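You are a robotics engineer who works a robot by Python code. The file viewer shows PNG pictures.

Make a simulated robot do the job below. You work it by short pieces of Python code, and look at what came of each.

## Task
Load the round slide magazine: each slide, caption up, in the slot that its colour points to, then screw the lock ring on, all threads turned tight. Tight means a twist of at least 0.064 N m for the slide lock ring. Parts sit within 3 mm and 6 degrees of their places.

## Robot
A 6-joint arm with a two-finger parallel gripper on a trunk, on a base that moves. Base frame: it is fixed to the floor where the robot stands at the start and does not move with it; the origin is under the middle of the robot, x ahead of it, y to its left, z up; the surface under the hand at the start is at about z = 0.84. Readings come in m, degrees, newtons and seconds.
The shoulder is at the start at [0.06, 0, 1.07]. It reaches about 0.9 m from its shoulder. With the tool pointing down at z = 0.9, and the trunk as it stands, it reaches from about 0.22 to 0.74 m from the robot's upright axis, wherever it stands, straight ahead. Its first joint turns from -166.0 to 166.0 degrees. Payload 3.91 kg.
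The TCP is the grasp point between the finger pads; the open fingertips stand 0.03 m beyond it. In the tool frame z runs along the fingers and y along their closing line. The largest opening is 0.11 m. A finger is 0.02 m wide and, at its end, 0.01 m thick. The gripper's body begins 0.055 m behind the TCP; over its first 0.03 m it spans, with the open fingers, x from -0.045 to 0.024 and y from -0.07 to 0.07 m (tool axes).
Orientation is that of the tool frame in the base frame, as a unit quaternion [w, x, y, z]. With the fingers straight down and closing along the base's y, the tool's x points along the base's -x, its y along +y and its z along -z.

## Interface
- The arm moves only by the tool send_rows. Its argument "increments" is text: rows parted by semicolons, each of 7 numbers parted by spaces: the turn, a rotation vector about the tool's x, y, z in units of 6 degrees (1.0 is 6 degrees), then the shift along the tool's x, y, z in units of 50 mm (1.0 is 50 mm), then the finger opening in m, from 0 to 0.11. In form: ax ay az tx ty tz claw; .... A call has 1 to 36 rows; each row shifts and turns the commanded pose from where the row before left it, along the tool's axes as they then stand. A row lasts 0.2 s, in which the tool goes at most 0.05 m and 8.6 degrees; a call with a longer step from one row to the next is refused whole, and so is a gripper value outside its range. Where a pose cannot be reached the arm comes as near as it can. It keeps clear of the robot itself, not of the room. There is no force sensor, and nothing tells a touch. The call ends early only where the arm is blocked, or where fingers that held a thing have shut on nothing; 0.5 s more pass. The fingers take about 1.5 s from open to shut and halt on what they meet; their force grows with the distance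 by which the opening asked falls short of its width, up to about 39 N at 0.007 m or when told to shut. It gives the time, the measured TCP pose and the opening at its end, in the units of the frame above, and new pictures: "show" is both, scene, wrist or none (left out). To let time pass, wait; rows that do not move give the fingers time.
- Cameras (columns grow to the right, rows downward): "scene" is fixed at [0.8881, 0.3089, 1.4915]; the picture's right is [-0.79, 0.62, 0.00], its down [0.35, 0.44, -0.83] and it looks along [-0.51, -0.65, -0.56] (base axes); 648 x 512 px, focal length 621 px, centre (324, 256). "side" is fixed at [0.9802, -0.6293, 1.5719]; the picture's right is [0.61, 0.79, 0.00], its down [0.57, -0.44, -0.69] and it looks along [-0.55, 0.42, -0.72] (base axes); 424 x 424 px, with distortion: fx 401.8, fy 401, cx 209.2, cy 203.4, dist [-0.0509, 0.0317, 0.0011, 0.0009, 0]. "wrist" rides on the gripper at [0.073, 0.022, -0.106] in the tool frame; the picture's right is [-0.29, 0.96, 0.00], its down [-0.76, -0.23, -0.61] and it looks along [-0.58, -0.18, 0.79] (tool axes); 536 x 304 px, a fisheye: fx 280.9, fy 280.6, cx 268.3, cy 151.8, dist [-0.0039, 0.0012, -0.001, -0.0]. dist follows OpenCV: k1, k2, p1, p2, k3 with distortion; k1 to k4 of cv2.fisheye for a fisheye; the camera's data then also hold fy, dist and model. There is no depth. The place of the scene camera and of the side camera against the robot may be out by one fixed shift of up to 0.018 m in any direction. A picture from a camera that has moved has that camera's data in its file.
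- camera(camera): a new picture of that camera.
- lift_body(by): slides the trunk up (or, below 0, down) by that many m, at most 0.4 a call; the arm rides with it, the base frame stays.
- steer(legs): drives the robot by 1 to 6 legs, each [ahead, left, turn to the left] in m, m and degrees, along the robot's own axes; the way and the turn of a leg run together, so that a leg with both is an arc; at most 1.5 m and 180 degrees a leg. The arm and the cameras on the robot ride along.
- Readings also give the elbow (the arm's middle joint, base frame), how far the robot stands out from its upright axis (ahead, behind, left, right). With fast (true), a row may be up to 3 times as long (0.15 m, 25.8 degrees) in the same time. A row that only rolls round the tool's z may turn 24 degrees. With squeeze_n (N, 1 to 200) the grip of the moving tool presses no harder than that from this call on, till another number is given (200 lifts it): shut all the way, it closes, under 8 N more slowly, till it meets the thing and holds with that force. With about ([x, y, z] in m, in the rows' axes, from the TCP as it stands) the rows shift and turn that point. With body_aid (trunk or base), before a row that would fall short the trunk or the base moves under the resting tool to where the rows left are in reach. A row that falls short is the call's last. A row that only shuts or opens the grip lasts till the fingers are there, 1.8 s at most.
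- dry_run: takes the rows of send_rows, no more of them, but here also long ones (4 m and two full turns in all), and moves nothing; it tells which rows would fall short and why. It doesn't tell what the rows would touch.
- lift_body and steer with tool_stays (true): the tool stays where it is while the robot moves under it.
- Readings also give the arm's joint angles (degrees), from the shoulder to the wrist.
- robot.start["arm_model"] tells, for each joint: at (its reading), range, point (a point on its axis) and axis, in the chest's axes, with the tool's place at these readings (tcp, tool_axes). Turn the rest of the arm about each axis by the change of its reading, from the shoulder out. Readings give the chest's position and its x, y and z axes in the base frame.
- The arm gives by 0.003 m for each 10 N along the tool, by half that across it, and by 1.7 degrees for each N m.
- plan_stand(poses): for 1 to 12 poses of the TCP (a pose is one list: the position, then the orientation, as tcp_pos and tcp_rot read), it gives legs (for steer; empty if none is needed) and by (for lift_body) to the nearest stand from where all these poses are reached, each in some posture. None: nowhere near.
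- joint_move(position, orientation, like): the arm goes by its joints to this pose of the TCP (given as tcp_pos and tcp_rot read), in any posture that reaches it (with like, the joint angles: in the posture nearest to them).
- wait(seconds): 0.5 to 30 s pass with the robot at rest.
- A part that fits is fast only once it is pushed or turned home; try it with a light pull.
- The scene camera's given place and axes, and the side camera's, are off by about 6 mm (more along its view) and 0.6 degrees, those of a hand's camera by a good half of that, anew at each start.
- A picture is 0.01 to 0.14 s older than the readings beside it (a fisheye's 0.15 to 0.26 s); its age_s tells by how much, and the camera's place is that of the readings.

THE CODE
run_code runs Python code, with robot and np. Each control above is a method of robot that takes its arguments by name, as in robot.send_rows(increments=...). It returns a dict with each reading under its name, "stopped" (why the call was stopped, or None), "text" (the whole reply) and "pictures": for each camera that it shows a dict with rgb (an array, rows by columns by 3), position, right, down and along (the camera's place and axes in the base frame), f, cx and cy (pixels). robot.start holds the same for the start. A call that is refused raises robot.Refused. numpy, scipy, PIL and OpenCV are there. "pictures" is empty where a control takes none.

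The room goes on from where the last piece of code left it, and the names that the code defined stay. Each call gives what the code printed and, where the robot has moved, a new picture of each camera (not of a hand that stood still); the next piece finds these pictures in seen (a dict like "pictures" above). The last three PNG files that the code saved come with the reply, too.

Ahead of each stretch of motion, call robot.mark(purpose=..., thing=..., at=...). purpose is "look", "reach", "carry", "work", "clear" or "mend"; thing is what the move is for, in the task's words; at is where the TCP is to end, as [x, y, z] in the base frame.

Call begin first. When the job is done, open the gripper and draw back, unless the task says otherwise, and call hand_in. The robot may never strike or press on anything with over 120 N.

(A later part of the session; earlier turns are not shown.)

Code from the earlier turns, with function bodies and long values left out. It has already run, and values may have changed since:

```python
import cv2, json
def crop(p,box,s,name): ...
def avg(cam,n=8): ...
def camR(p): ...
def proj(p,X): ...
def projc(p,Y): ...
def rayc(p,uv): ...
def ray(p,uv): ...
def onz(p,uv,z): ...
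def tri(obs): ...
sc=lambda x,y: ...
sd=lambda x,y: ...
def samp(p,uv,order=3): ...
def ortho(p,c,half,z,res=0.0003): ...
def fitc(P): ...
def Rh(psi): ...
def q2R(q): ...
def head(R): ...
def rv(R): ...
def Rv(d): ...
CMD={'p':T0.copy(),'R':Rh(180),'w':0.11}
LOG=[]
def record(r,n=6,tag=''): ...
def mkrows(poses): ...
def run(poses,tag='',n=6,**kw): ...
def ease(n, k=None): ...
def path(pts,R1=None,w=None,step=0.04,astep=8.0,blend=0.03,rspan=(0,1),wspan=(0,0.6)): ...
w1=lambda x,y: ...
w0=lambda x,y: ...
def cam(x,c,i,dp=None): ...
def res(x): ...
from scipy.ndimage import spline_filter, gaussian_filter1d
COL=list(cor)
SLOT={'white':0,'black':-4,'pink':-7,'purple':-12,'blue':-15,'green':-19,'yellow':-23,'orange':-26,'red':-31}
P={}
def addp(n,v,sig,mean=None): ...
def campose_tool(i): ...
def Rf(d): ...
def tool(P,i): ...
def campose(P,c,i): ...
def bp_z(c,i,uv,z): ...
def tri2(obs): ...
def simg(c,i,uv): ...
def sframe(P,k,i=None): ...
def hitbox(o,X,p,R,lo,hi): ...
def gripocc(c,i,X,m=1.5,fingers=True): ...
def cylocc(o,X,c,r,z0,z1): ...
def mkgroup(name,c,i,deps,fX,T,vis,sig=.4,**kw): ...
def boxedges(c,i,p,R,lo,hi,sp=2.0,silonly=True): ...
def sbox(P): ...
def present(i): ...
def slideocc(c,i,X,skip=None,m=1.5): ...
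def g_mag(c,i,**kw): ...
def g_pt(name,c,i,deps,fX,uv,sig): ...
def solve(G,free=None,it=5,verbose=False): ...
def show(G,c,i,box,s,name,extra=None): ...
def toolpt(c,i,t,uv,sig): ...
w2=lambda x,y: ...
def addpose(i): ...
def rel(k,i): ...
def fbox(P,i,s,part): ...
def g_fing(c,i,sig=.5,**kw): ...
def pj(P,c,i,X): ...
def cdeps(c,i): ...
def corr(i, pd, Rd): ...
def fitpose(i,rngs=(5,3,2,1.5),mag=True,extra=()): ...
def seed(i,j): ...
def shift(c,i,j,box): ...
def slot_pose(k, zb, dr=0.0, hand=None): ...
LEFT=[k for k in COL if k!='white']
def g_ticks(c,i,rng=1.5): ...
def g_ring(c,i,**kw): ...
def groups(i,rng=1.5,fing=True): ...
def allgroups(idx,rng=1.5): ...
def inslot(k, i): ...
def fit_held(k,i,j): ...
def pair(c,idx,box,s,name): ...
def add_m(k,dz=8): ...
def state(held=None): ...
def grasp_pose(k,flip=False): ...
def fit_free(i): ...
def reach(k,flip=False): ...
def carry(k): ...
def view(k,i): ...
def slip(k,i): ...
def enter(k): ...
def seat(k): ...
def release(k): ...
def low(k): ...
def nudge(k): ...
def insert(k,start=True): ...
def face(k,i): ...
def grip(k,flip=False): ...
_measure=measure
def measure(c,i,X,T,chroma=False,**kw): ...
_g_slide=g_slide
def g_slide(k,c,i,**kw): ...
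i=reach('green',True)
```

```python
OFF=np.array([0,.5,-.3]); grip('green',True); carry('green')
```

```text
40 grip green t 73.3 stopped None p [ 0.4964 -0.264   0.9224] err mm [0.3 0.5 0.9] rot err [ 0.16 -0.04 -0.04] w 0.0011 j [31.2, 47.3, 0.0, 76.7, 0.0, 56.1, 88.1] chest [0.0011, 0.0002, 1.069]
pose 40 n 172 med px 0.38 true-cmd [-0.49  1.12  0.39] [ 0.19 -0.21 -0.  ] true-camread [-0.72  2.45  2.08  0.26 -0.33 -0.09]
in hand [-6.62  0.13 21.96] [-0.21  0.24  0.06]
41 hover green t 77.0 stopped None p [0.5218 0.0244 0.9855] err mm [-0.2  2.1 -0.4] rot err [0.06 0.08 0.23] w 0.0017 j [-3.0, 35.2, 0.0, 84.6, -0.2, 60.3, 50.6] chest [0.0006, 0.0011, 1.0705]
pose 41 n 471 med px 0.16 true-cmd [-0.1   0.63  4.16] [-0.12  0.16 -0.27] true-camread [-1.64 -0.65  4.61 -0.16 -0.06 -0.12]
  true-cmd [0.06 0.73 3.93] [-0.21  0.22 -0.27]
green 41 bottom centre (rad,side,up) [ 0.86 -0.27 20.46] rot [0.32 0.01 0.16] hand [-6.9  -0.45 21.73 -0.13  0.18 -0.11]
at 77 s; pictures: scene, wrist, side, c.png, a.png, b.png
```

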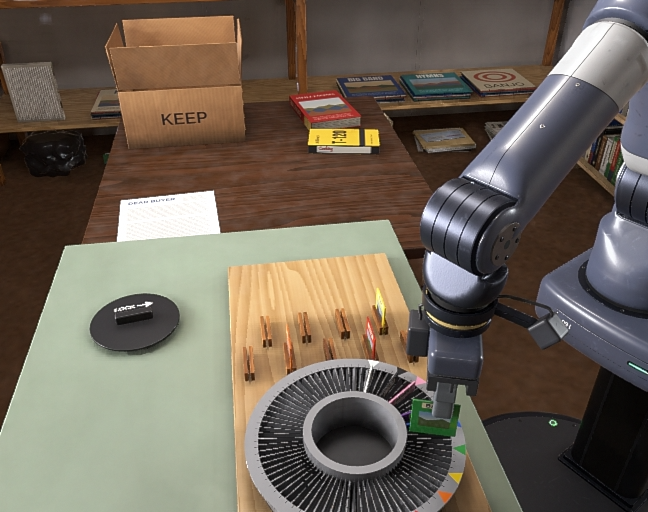

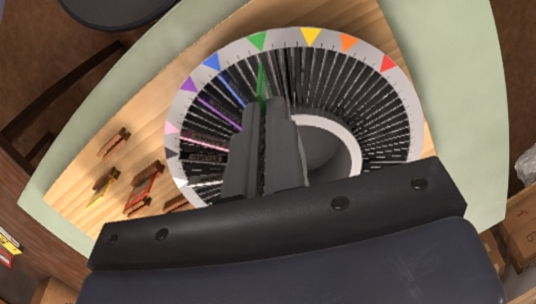

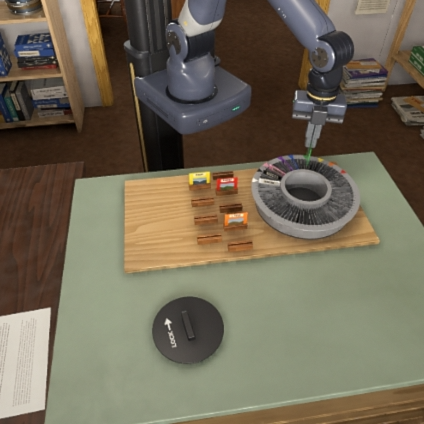

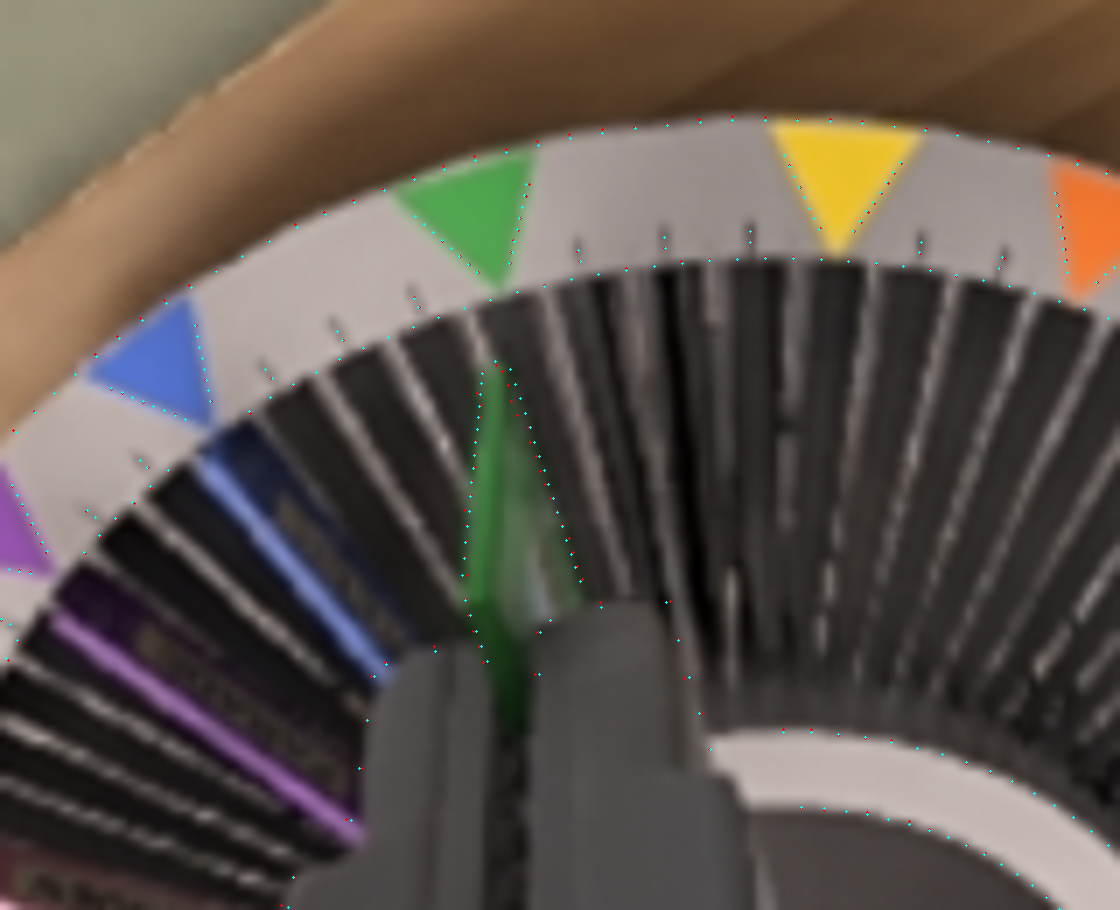

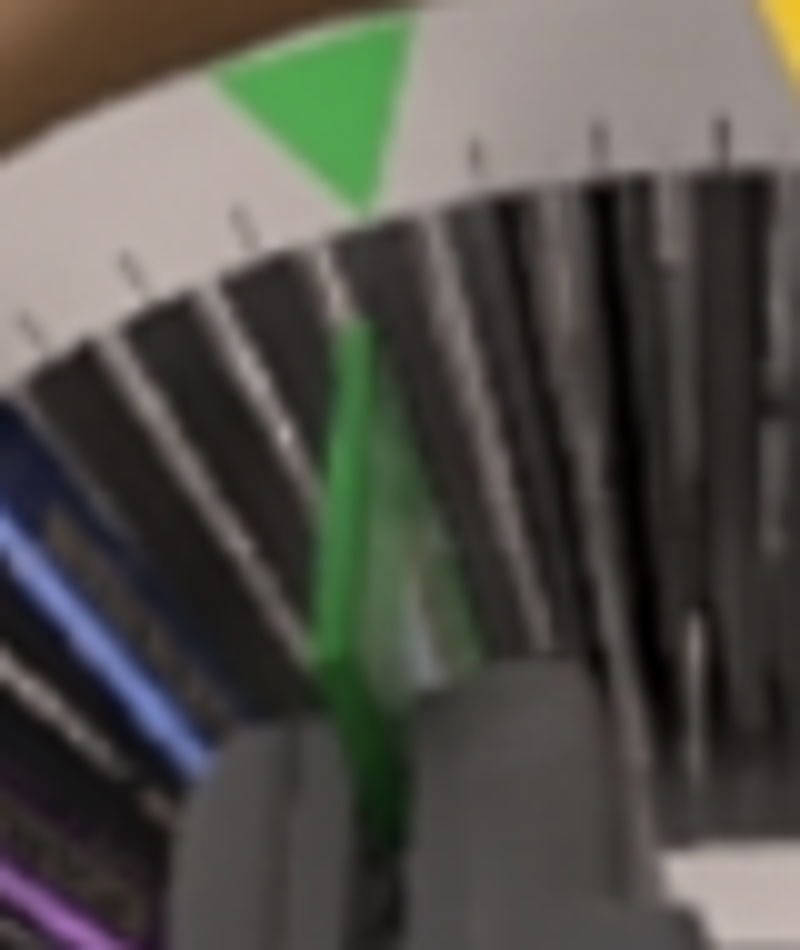

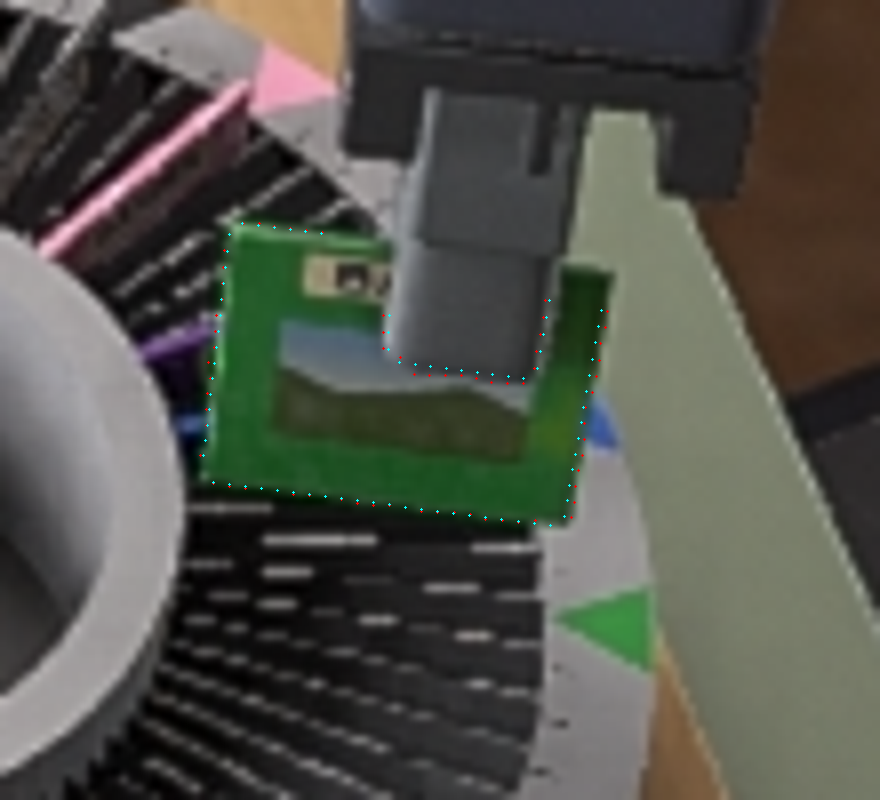

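```python
def low(k):
    i=len(LOG)-1; b=inslot(k,i); Rs=Rh(P['mag'][3]+4.5*SLOT[k]); a=rv(Rs.T@sframe(P,'h_'+k,i)[1])
    oz=tool(P,i)[0][2]-CMD['p'][2]*1e3; h=2.5+max(0,oz-.8)
    if abs(a).max()>.5: pc,Rc=corr(i,*slot_pose(k,h,0.3))
    else: pc,Rc=CMD['p']-(Rs[:,0]*(b[0]-.3)+Rs[:,1]*b[1]*.7+[0,0,b[2]-h])*1e-3,CMD['R']
    dz=CMD['p'][2]-pc[2]
    e=run(path([pc+[0,0,dz*.75],pc],Rc,0.,step=0.007,blend=.003),'low '+k); e['present']=state(k);e['free']=True
    b=fit_held(k,i+1,i); view(k,i+1); return b
def enter(k):
    i=len(LOG)-1; b=inslot(k,i); Rs=Rh(P['mag'][3]+4.5*SLOT[k]); d=-(Rs[:,0]*(b[0]+.05)*.9+Rs[:,1]*b[1]*.7)*1e-3
    p0=CMD['p']+d; tot=b[2]+8
    ps=[(p0-[0,0,z*1e-3],CMD['R'],0.) for z in (.08*tot,.28*tot,.62*tot,tot)]
    e=run(ps,'enter '+k); e['present']=state(k); seed(i+1,i); fitpose(i+1,rngs=(3,2,1.5)); b=inslot(k,i+1); s=slip(k,i+1)
    pair('wrist',(i,i+1),(230,35,300,125),8,'a.png'); u,v=pj(P,'scene',i,tool(P,i)[0]-[0,0,50]).astype(int); pair('scene',(i,i+1),(u-45,v-45,u+45,v+45),7,'b.png')
    return b,s
print(insert('green'))
```

```text
green 41 bottom centre (rad,side,up) [ 0.86 -0.27 20.46] rot [0.32 0.01 0.16] hand [-6.9  -0.45 21.73 -0.13  0.18 -0.11]
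42 low green t 78.1 stopped None p [0.5226 0.0214 0.9717] err mm [ 0.  -0.6  0.6] rot err [0.06 0.08 0.23] w 0.0017 j [-2.8, 36.6, 0.0, 85.3, -0.2, 58.2, 50.4] chest [0.0006, 0.0011, 1.0705]
pose 42 n 439 med px 0.15 true-cmd [-0.17  0.31  1.25] [-0.05  0.21 -0.37] true-camread [-0.    0.29  0.34  0.05  0.08 -0.08]
  true-cmd [-0.14  0.27  1.28] [-0.02  0.27 -0.34]
green 42 bottom centre (rad,side,up) [ 0.38 -0.43  3.57] rot [0.29 0.37 0.19] hand [-7.   -0.39 21.12 -0.07  0.37 -0.16]
green 42 bottom centre (rad,side,up) [ 0.38 -0.43  3.57] rot [0.29 0.37 0.19] hand [-7.   -0.39 21.12 -0.07  0.37 -0.16]
43 enter green t 79.3 stopped None p [0.5237 0.0238 0.9594] err mm [ 0.7  1.9 -0.2] rot err [0.11 0.18 0.23] w 0.0017 j [-2.9, 37.9, 0.0, 85.7, -0.2, 56.5, 50.5] chest [0.0006, 0.0011, 1.0705]
pose 43 n 392 med px 0.15 true-cmd [-0.54  0.26 -0.66] [-0.11  0.16 -0.36] true-camread [-1.36 -0.24  1.33 -0.08  0.06 -0.02]
green 43 bottom centre (rad,side,up) [ 0.08 -0.42 -9.92] rot [0.28 0.23 0.21] hand [-7.   -0.39 21.12 -0.07  0.37 -0.16]
  slip [ 0.32  0.14 -2.49  0.09 -0.22  0.03]
HOLD: entry
False
at 79 s; pictures: scene, wrist, side, c.png, a.png, b.png
```

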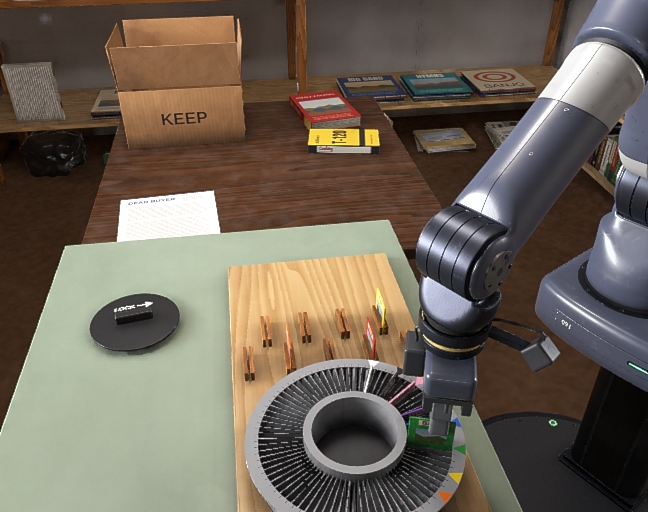

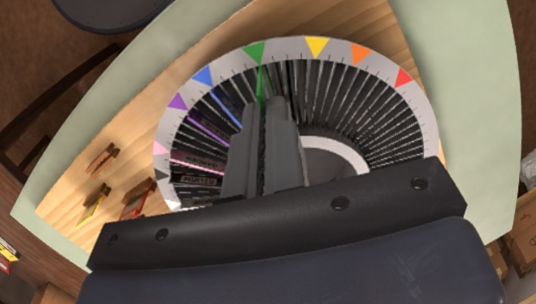

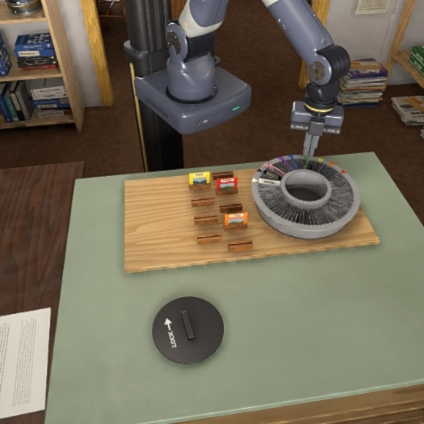

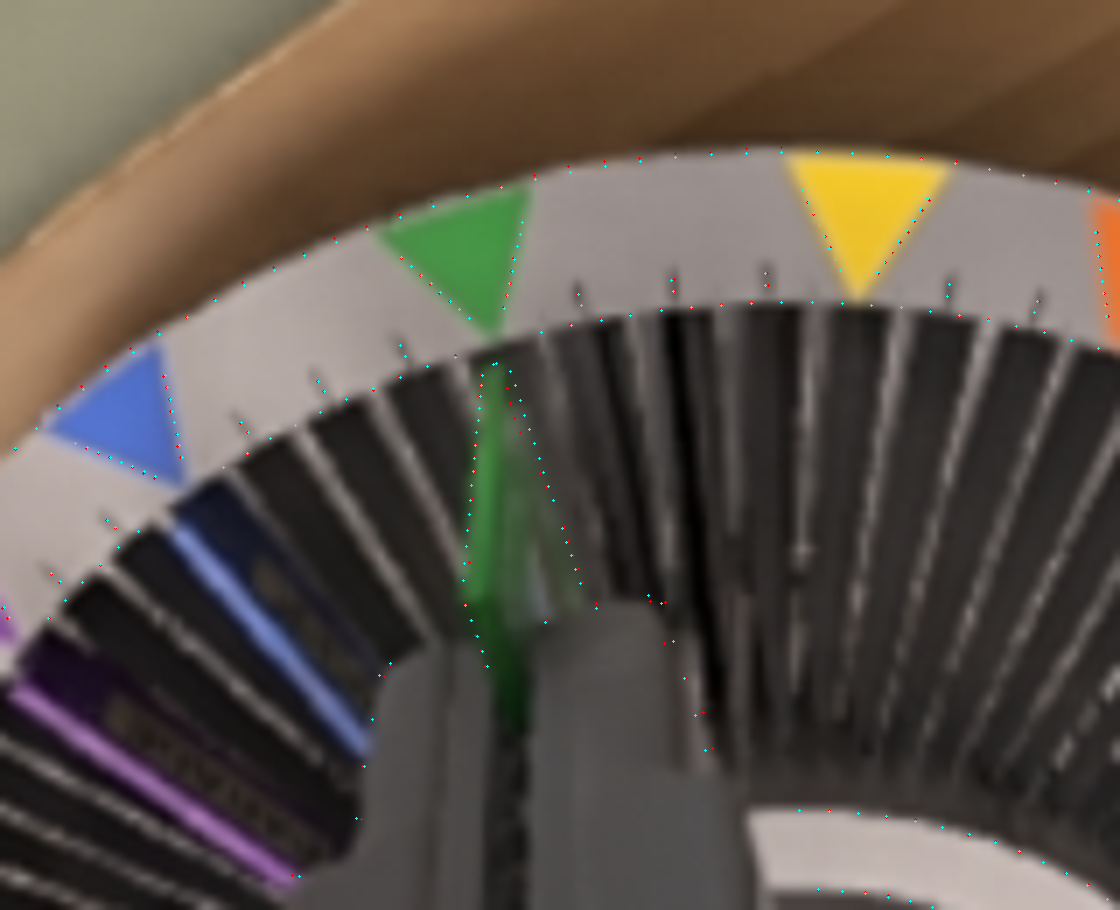

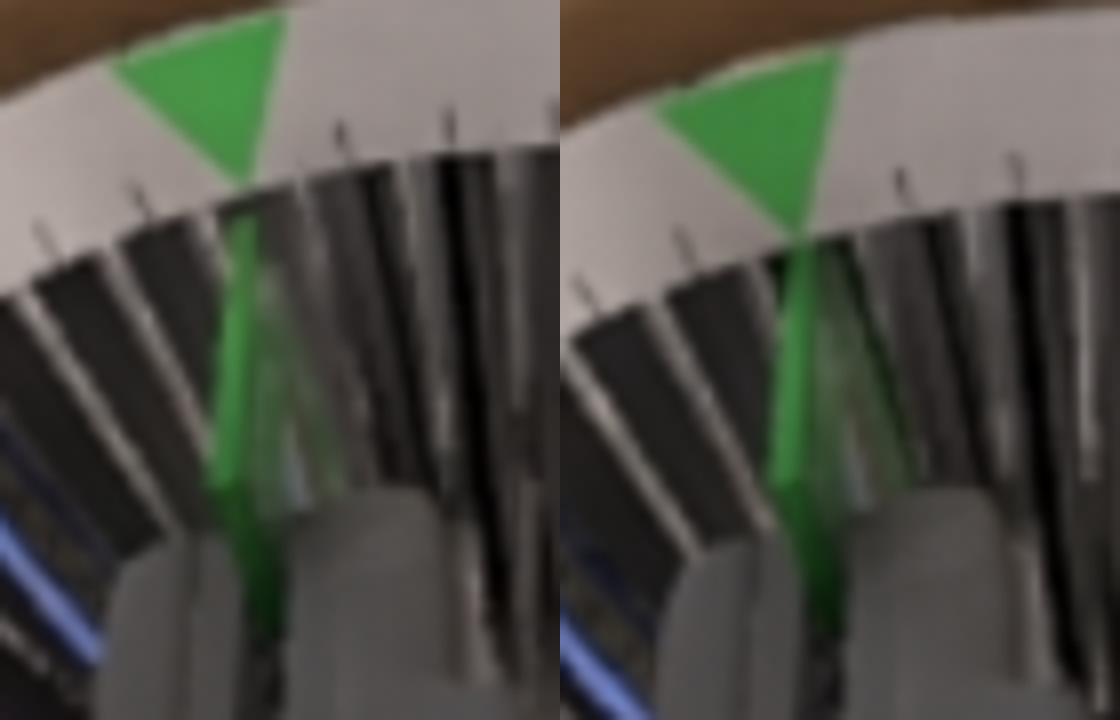

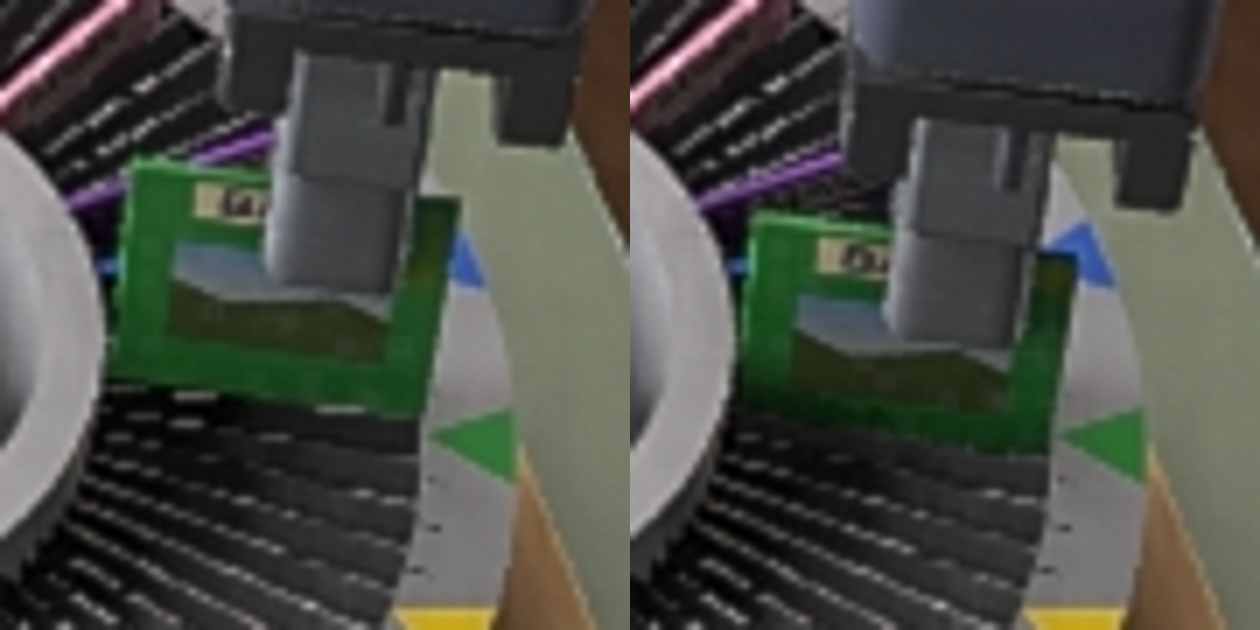

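```python
def rimfit(i):
    out=[]
    for c0,r0 in [((339.3,203),7.5),((419,183),7.),((161,234),5.5)]:
        a=np.radians(np.arange(0,360,10.)); u=np.c_[np.cos(a),np.sin(a)]
        g=np.arange(-12,12.01,.25); U=np.stack(np.meshgrid(g,g),-1)
        Y=simg('wrist',i,U+c0).mean(-1); rr=np.hypot(U[...,0],U[...,1]); m=(rr>10.5)&(rr<12)
        A=np.c_[U[m],np.ones(m.sum())]; co=np.linalg.lstsq(A,Y[m],rcond=None)[0]; bg=U@co[:2]+co[2]
        d=((Y<bg*.8)&(rr<11)).astype(np.uint8); pts=cv2.findNonZero(d)
        if pts is None: out.append([np.nan]*2); continue
        M=cv2.moments(cv2.convexHull(pts)); out.append(np.array([M['m10'],M['m01']])/max(M['m00'],1e-9)*.25-12+c0)
    return np.array(out)
for i in range(len(LOG)):
    o=rimfit(i); print(i,LOG[i]['tag'].ljust(15),o.ravel().round(1),np.linalg.norm(o[1]-o[2]).round(2),(tool(P,i)[0][2]-LOG[i]['cp'][2]*1e3).round(1),LOG[i]['wrist']['f'])
```

```text
0 start           [339.7 203.1 418.7 183.3 161.5 234.1] 262.19 -1.4 280.9
1 above white     [339.7 203.2 418.9 183.3 161.5 234.1] 262.3 -2.6 280.9
2 pre white       [339.8 203.2 418.8 183.3 161.6 234.1] 262.24 0.6 280.9
3 at white        [339.8 203.2 418.9 183.3 161.6 234.1] 262.25 -0.6 280.9
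4 grip white      [339.8 203.2 418.8 183.3 161.6 234.1] 262.26 -1.8 280.9
5 hover white     [339.8 203.1 418.7 183.3 161.3 234.3] 262.46 0.4 280.9
6 low white       [339.8 203.1 418.8 183.3 161.3 234.3] 262.49 1.1 280.9
7 enter white     [339.8 203.1 418.8 183.2 161.4 234.3] 262.42 0.8 280.9
8 seat white      [339.8 203.1 418.8 183.2 161.3 234.3] 262.47 -0.4 280.9
9 release white   [339.8 203.1 418.8 183.2 161.3 234.3] 262.44 -0.6 280.9
10 at black        [339.7 203.2 418.8 183.2 161.6 234.1] 262.25 -0.1 280.9
11 grip black      [339.8 203.1 418.8 183.3 161.6 234.1] 262.22 0.4 280.9
12 hover black     [339.7 203.1 418.8 183.3 161.4 234.3] 262.42 -0.4 280.9
13 low black       [339.7 203.1 418.8 183.3 161.4 234.2] 262.36 -0.1 280.9
14 enter black     [339.7 203.1 418.8 183.3 161.4 234.3] 262.4 1.9 280.9
15 seat black      [339.8 203.1 418.8 183.4 161.4 234.2] 262.31 1.3 280.9
16 release black   [339.8 203.1 418.8 183.4 161.4 234.2] 262.33 -0.6 280.9
17 at pink         [339.8 203.2 418.9 183.3 161.7 234.1] 262.19 -0.6 280.9
18 grip pink       [339.8 203.2 418.9 183.3 161.5 234.1] 262.3 -1.4 280.9
19 hover pink      [339.8 203.1 418.7 183.3 161.5 234.1] 262.24 1.4 280.9
20 low pink        [339.7 203.1 418.7 183.3 161.5 234.1] 262.23 0.7 280.9
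21 trim pink       [339.8 203.1 418.6 182.5 161.4 234.1] 262.27 0.2 280.9
22 enter pink      [339.8 203.1 418.7 183.3 161.5 234.1] 262.25 1.5 280.9
23 seat pink       [339.8 203.1 418.7 183.3 161.4 234.2] 262.27 0.8 280.9
24 release pink    [339.8 203.1 418.7 183.3 161.4 234.2] 262.28 0.1 280.9
25 at purple       [339.8 203.2 418.8 183.2 161.6 234.1] 262.21 1.8 280.9
26 grip purple     [339.7 203.2 418.8 183.2 161.6 234.1] 262.22 1.5 280.9
27 hover purple    [339.8 203.2 418.7 183.3 161.4 234. ] 262.23 -0.5 280.9
28 low purple      [339.8 203.2 418.7 183.3 161.5 234. ] 262.18 0.3 280.9
29 enter purple    [339.7 203.1 418.7 183.3 161.5 234. ] 262.2 2.1 280.9
30 seat purple     [339.8 203.2 418.7 183.3 161.5 234. ] 262.22 0.8 280.9
31 release purple  [339.8 203.2 418.7 183.3 161.5 234. ] 262.21 -0.6 280.9
32 at blue         [339.7 203.2 418.8 183.3 161.5 234.1] 262.28 -1.2 280.9
33 grip blue       [339.8 203.2 418.8 183.3 161.6 234.1] 262.25 0.2 280.9
34 hover blue      [339.7 203.1 418.8 183.4 161.4 234.1] 262.38 -1.1 280.9
35 low blue        [339.7 203.1 418.8 183.5 161.4 234.1] 262.31 -1.5 280.9
36 enter blue      [339.7 203.1 418.7 183.3 161.4 234.1] 262.31 -1.7 280.9
37 seat blue       [339.7 203.1 418.7 183.3 161.4 234.1] 262.33 1.8 280.9
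38 release blue    [339.7 203.1 418.8 183.4 161.4 234.1] 262.36 -0.8 280.9
39 at green        [339.8 203.1 418.7 184.1 161.9 233.4] 261.44 0.0 280.9
40 grip green      [339.8 203.1 418.7 184.1 162.1 233.7] 261.32 0.6 280.9
41 hover green     [339.7 203.  418.8 183.7 161.4 234.1] 262.37 3.9 280.9
42 low green       [339.7 203.1 418.8 183.6 161.4 234.2] 262.33 1.3 280.9
43 enter green     [339.7 203.1 418.8 183.5 161.4 234.1] 262.35 -0.7 280.9
at 79 s; pictures: none, as the robot has not moved
```

```python
for i,j in [(8,9),(15,16),(23,24),(30,31),(37,38),(42,43),(13,14),(28,29)]:
    X=lambda q:tool(P,q)[0]+tool(P,q)[1]@[0,0,-72]
    u,v=pj(P,'scene',i,X(i)).astype(int); d=pj(P,'scene',j,X(j))-pj(P,'scene',i,X(i))
    a=cv2.cvtColor(LOG[i]['scene']['rgb'],cv2.COLOR_RGB2GRAY).astype(np.float32);b=cv2.cvtColor(LOG[j]['scene']['rgb'],cv2.COLOR_RGB2GRAY).astype(np.float32)
    Wm=np.array([[1,0,u-20+d[0]],[0,1,v-20+d[1]]],np.float32); cc,Wm=cv2.findTransformECC(a[v-20:v+20,u-20:u+20].copy(),b,Wm,0,(3,100,1e-6),None,3)
    print(i,j,'fit',d.round(2),'seen',(Wm[:,2]-[u-20,v-20]).round(2),'dz fit',(X(j)-X(i)).round(2), 'cmd',((LOG[j]['cp']-LOG[i]['cp'])*1e3).round(1))
print([shift('wrist',37,38,b) for b in [(40,95,105,140),(145,115,185,145),(230,45,345,78),(375,55,435,110)]])
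pair('wrist',(37,38),(130,30,470,200),2,'a.png')
```

```text
8 9 fit [-0.09  0.34] seen [-0.11  0.13] dz fit [ 0.35  0.25 -0.17] cmd [0. 0. 0.]
15 16 fit [-0.44  1.79] seen [-0.08  0.61] dz fit [ 0.94  0.43 -1.94] cmd [0. 0. 0.]
23 24 fit [0.08 0.75] seen [0.21 0.24] dz fit [ 0.24  0.46 -0.7 ] cmd [0. 0. 0.]
30 31 fit [0.4  1.47] seen [-0.08  0.45] dz fit [ 0.16  0.95 -1.41] cmd [0. 0. 0.]
37 38 fit [-0.05  1.45] seen [-0.55  0.67] dz fit [-0.52 -0.2  -2.61] cmd [0. 0. 0.]
42 43 fit [-1.47  9.82] seen [-1.38 10.22] dz fit [ -0.05   0.02 -13.51] cmd [  0.5  -0.1 -11.6]
13 14 fit [-0.51  6.11] seen [0.21 7.74] dz fit [ 0.73  0.69 -7.99] cmd [  0.5   0.7 -10. ]
28 29 fit [-1.3   6.55] seen [-1.11  7.29] dz fit [ 0.81  0.06 -8.71] cmd [  0.5  -0.1 -10.6]
[(array([-1.01,  1.84]), 0.995), (array([-0.65,  3.  ]), 0.998), (array([1.43, 2.28]), 0.977), (array([2.68, 2.47]), 0.997)]
at 79 s; pictures: a.png
```

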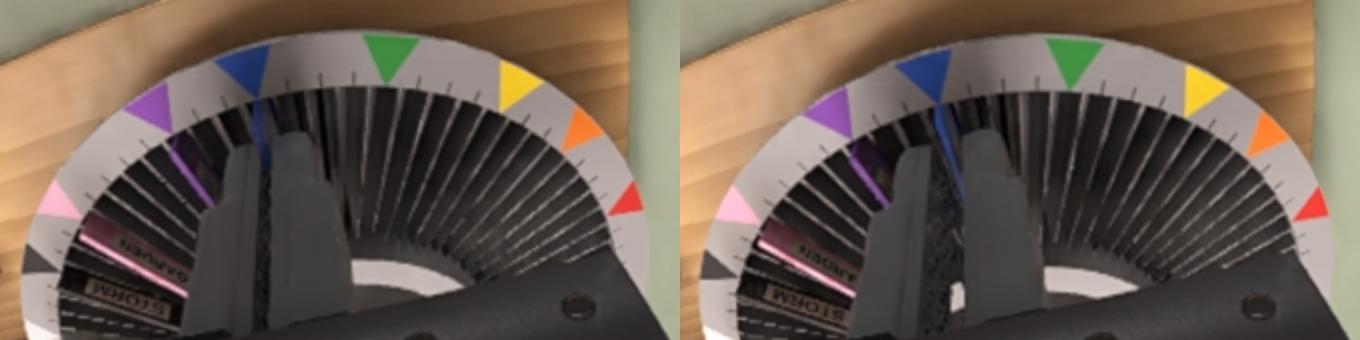

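```python
_run=run
def run(poses,tag='',n=6,**kw):
    if tag.split()[0] in('low','trim','enter','hover','at') and len(poses)<36: poses=poses+[poses[-1]]
    return _run(poses,tag,n,**kw)
def seat(k):
    i=len(LOG)-1; b=inslot(k,i); Rs=Rh(P['mag'][3]+4.5*SLOT[k]); d=-(Rs[:,0]*b[0]+Rs[:,1]*b[1])*.7e-3
    pc=CMD['p']+d; pc[2]=(P['mag'][2]+max(30+1.8,P['h_'+k][2]+50-39))/1e3
    e=run(path([pc],None,0.,step=0.009),'seat '+k); e['present']=state(k); seed(i+1,i); fitpose(i+1,rngs=(3,2,1.5)); b=inslot(k,i+1); s=slip(k,i+1)
    pair('wrist',(i,i+1),(230,45,300,135),8,'a.png'); u,v=pj(P,'scene',i,tool(P,i)[0]-[0,0,55]).astype(int); pair('scene',(i,i+1),(u-45,v-45,u+45,v+45),7,'b.png')
    return b,s
seat('green')
```

```text
green 43 bottom centre (rad,side,up) [ 0.08 -0.42 -9.92] rot [0.28 0.23 0.21] hand [-7.   -0.39 21.12 -0.07  0.37 -0.16]
44 seat green t 80.7 stopped None p [0.5242 0.0236 0.9301] err mm [0.9 1.5 0.3] rot err [0.26 0.24 0.33] w 0.0017 j [-3.0, 41.0, 0.0, 86.6, -0.3, 52.6, 50.6] chest [0.0005, 0.001, 1.0705]
pose 44 n 305 med px 0.16 true-cmd [-0.47  0.65  1.58] [-0.13  0.25 -0.33] true-camread [ 0.2  -0.39  3.29 -0.08  0.04 -0.03]
green 44 bottom centre (rad,side,up) [  0.31   0.1  -37.41] rot [0.35 0.27 0.17] hand [-7.   -0.39 21.12 -0.07  0.37 -0.16]
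  slip [-0.2  -0.06 -0.74  0.04 -0.65  0.05]
at 81 s; pictures: scene, wrist, side, a.png, b.png
```

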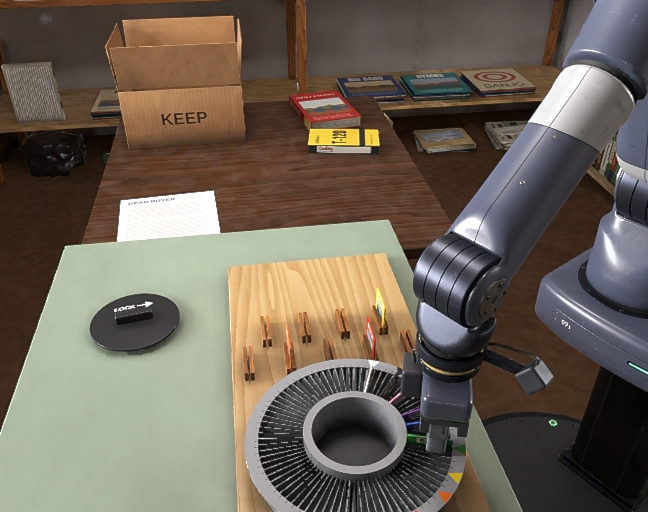

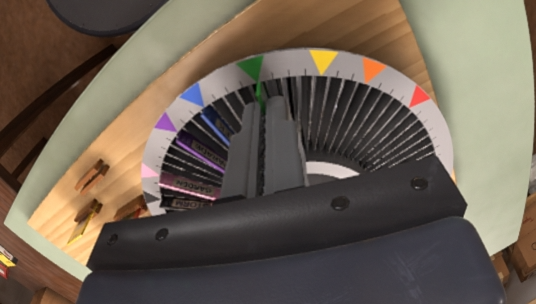

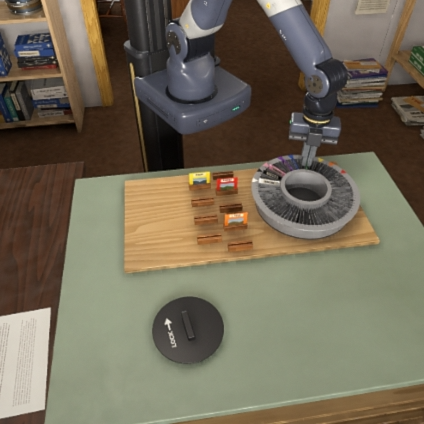

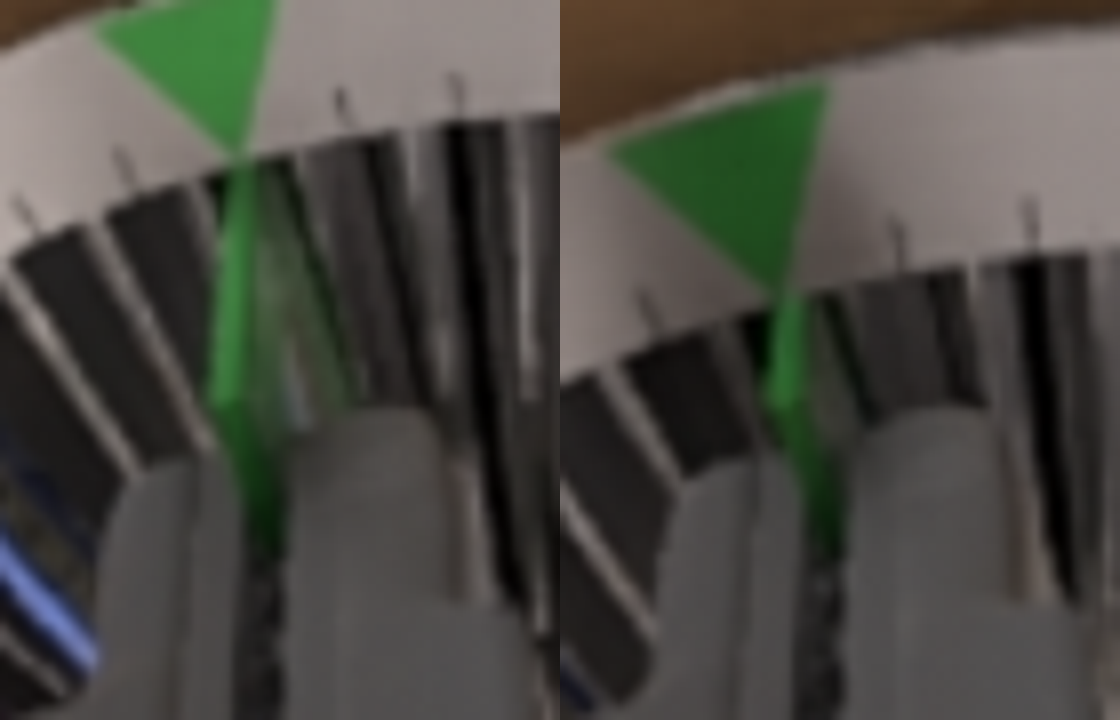

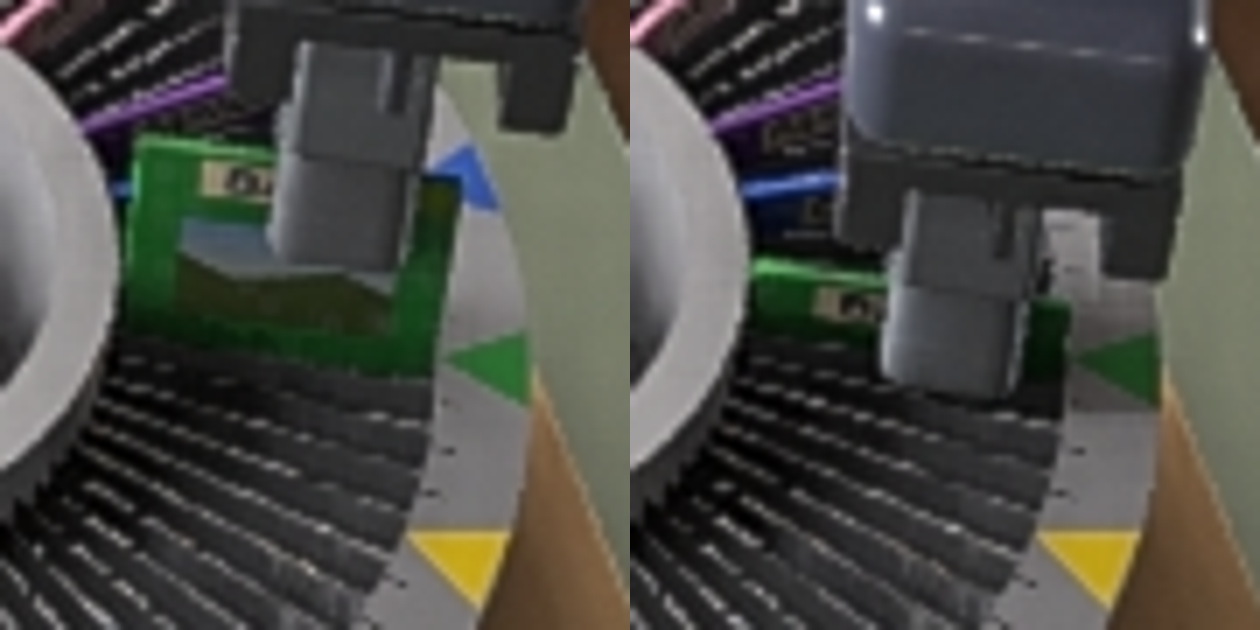

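```python
addp('hd',[25,1.9,6.9,34,50],[1,1,1,3,.5])
for k in COL: addp('o_'+k,P['s_'+k][:2].copy(),1.)
def hbox(P,s):
    a,y0,y1,z0,z1=P['hd']; y=sorted([s*y0,s*y1]); return np.array([-a,y[0],z0]),np.array([a,y[1],z1])
def hframe(P,k): return np.r_[P['o_'+k],P['sz'][0]],Rh(P['sz'][1])
def g_hold(c,i,**kw):
    G=[];o,_=campose(P,c,i)
    for k in COL:
        p,R=hframe(P,k); uv=pj(P,c,i,p-[0,0,40])
        if not(-20<uv[0]<556 and -20<uv[1]<260): continue
        for s in(-1,1):
            U,T=boxedges(c,i,p,R,*hbox(P,s),sp=4)
            if not len(U): continue
            def fX(P,U=U,s=s,k=k):
                p,R=hframe(P,k);lo,hi=hbox(P,s);return p+(lo+U*(hi-lo))@R.T
            X=fX(P); lo,hi=hbox(P,-s); Xf=o+(X-o)*1.5
            vis=~gripocc(c,i,X,2)&~slideocc(c,i,Xf,None,1)&~hitbox(o,Xf,p,R,lo-1.5,hi+1.5)&~cylocc(o,X,P['mag'][:2],129,850,P['mag'][2]+.5)
            G+=mkgroup('hold',c,i,['o_'+k,'hd','sz'],fX,T,vis,**kw)
    return G
for rng in (3,2,1.5):
    G=[g for i in (3,4,10,11,17,18,25,32,39,9,24) for g in g_hold('wrist',i,rng=rng,ming=10)]; solve(G,['hd']+['o_'+k for k in COL],it=3)
print(P['hd'],[(k,(Rh(240.7)[:2,:2].T@(P['o_'+k]-P['s_'+k][:2])).round(2)) for k in COL])
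_groups=groups
def groups(i,rng=1.5,fing=True):
    return _groups(i,rng,fing)+(g_hold('wrist',i,rng=rng,ming=10,sig=.5) if LOG[i]['tag'].split()[0] in('at','grip','ring') else [])
release('green'); OFF=np.array([-.5,.8,-.3]); i=reach('yellow',True); crop(LOG[i]['scene'],(260,280,480,490),5,'b.png')
```

```text
[26.6333  1.9013  6.6508 33.959  48.9555] [('pink', array([0.01, 0.21])), ('white', array([0.09, 0.15])), ('orange', array([ 0.04, -0.76])), ('green', array([ 0.65, -0.69])), ('purple', array([-0.07, -0.83])), ('black', array([ 0.09, -0.48])), ('red', array([-0.16, -0.61])), ('yellow', array([ 0.64, -0.78])), ('blue', array([-0.02, -0.56]))]
45 release green t 81.6 stopped None p [0.523  0.0233 0.9306] err mm [-0.3  1.2  0.8] rot err [0.   0.23 0.18] w 0.0069 j [-2.9, 41.0, 0.0, 86.8, -0.1, 52.3, 50.4] chest [0.0007, 0.0011, 1.0705]
pose 45 n 305 med px 0.17 true-cmd [-0.37  0.78 -0.38] [-0.02  0.08 -0.28] true-camread [ 0.24 -0.07  2.23 -0.04  0.04 -0.12]
46 at yellow t 85.5 stopped None p [ 0.3945 -0.2072  0.9223] err mm [-0.5  1.   0.3] rot err [ 0.06 -0.1   0.06] w 0.0188 j [31.8, 34.2, 0.0, 101.3, -0.1, 44.5, 87.6] chest [0.0016, 0.0003, 1.07]
pose 46 n 107 med px 0.34 true-cmd [0.13 1.05 0.46] [-0.27  0.04  0.1 ] true-camread [ 1.05  0.71  1.35 -0.2  -0.21  0.06]
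  true-cmd [ 0.03  0.57 -0.11] [-0.21  0.05  0.2 ]
slide in tool (array([-5.98, -0.81, 21.71]), array([  -0.29,   -0.35, -179.73]))
at 86 s; pictures: scene, wrist, side, a.png, c.png, b.png
```

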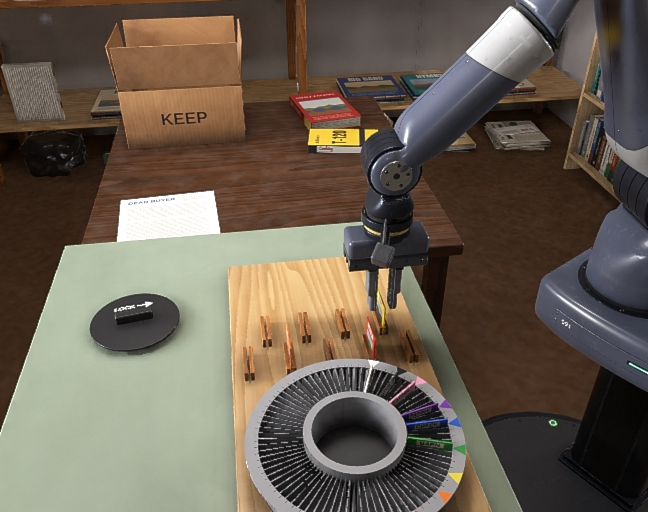

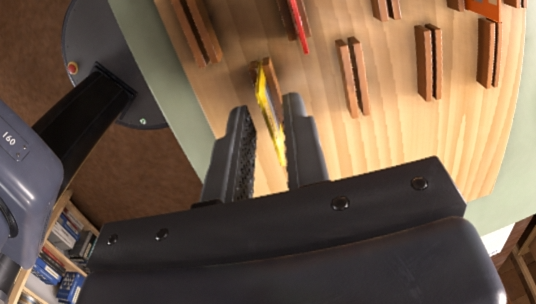

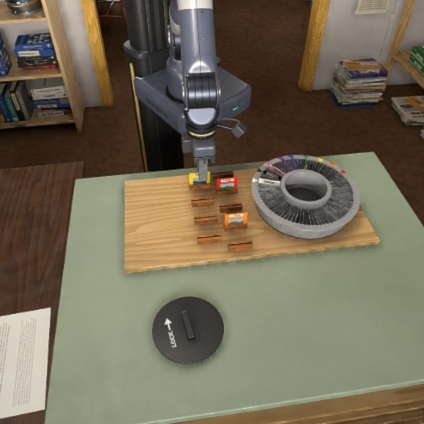

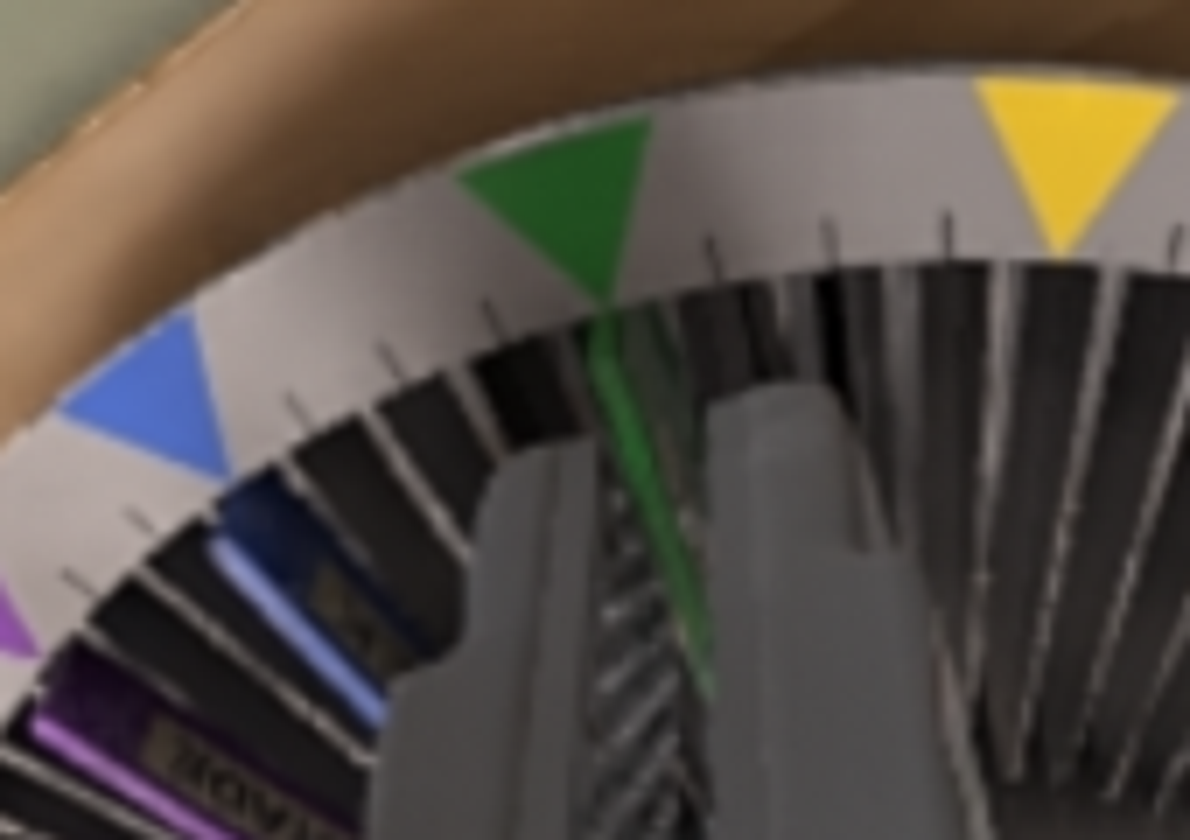

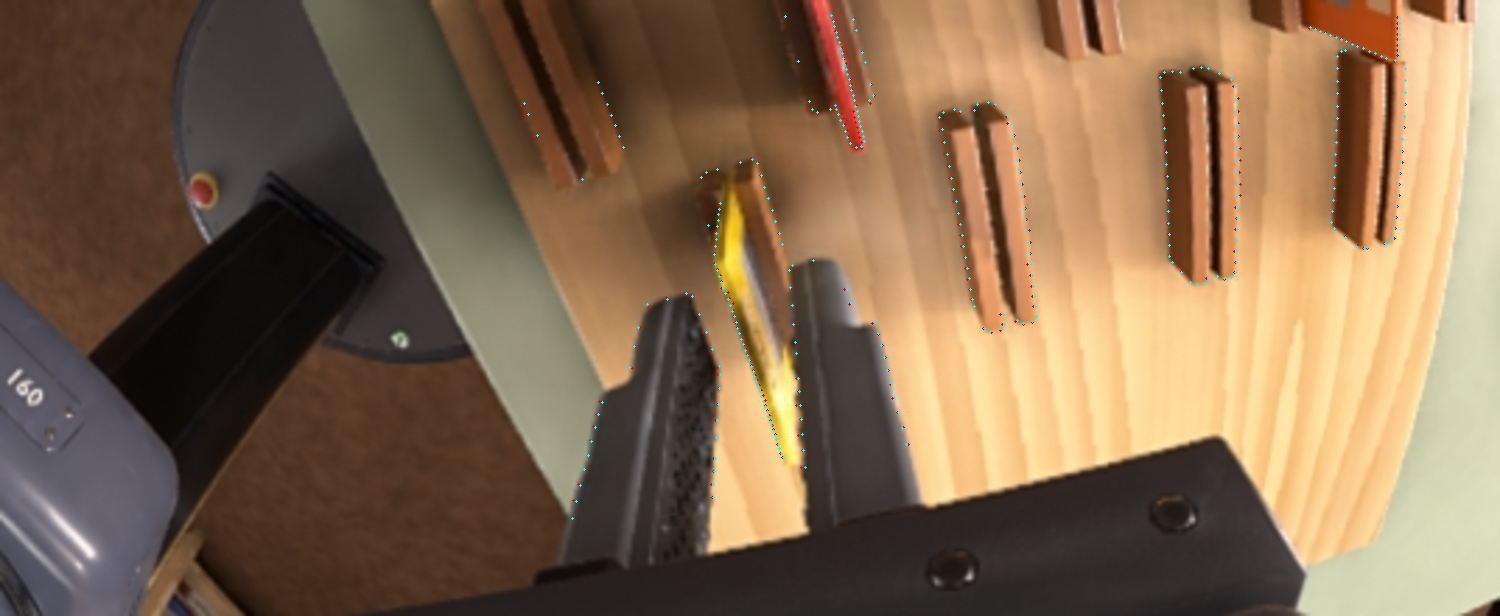

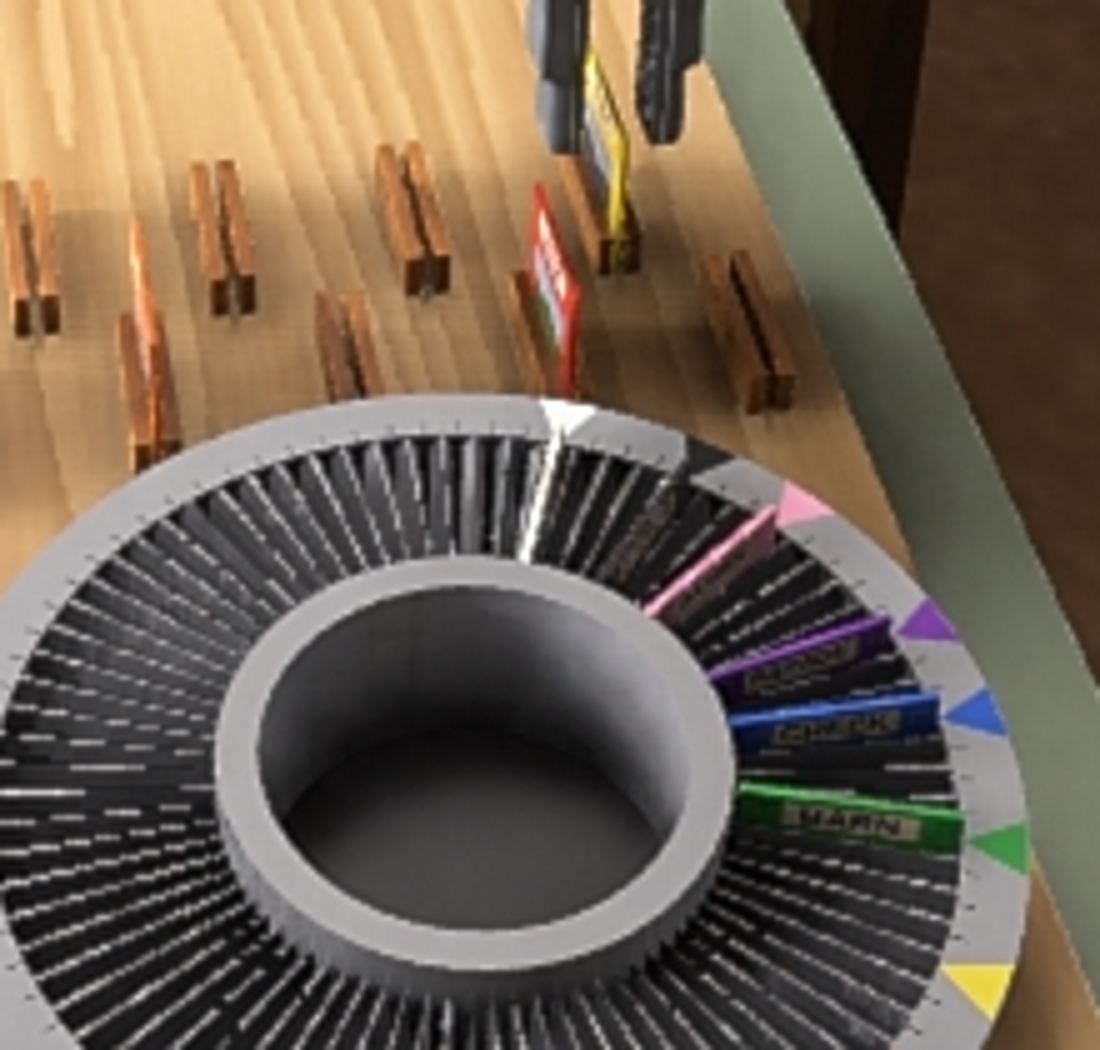

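```python
for k in LEFT: P['s_'+k][:2]=P['o_'+k]*.8+P['s_'+k][:2]*.2
OFF=np.array([-.3,.6,0]); grip('yellow',True); carry('yellow')
```

```text
47 grip yellow t 86.7 stopped None p [ 0.394  -0.2067  0.9227] err mm [-1.   1.5  0.7] rot err [ 0.06 -0.1   0.06] w 0.0011 j [31.7, 34.1, 0.0, 101.4, -0.2, 44.6, 87.7] chest [0.0016, 0.0003, 1.07]
pose 47 n 76 med px 0.38 true-cmd [-0.07 -0.05 -1.43] [-0.25  0.11  0.52] true-camread [ 1.44 -0.9  -0.82 -0.19 -0.24  0.49]
in hand [-6.47 -0.28 20.34] [-0.35 -0.    0.13]
48 hover yellow t 90.6 stopped None p [0.547  0.0392 0.9827] err mm [ 0.3  1.1 -1.4] rot err [-0.05 -0.06  0.04] w 0.0019 j [-4.7, 38.8, 0.0, 79.0, -0.2, 62.2, 70.0] chest [0.0011, -0.0002, 1.0696]
pose 48 n 383 med px 0.14 true-cmd [-0.43  0.87 -0.42] [-0.21 -0.01 -0.06] true-camread [-0.92 -0.61  1.86  0.02  0.05 -0.01]
  true-cmd [-0.42  0.83 -0.59] [-0.21  0.03 -0.02]
yellow 48 bottom centre (rad,side,up) [ 1.01 -0.19 15.53] rot [ 0.16 -0.05 -0.1 ] hand [-6.62 -0.4  20.24 -0.11  0.12 -0.12]
at 91 s; pictures: scene, wrist, side, c.png, a.png, b.png
```

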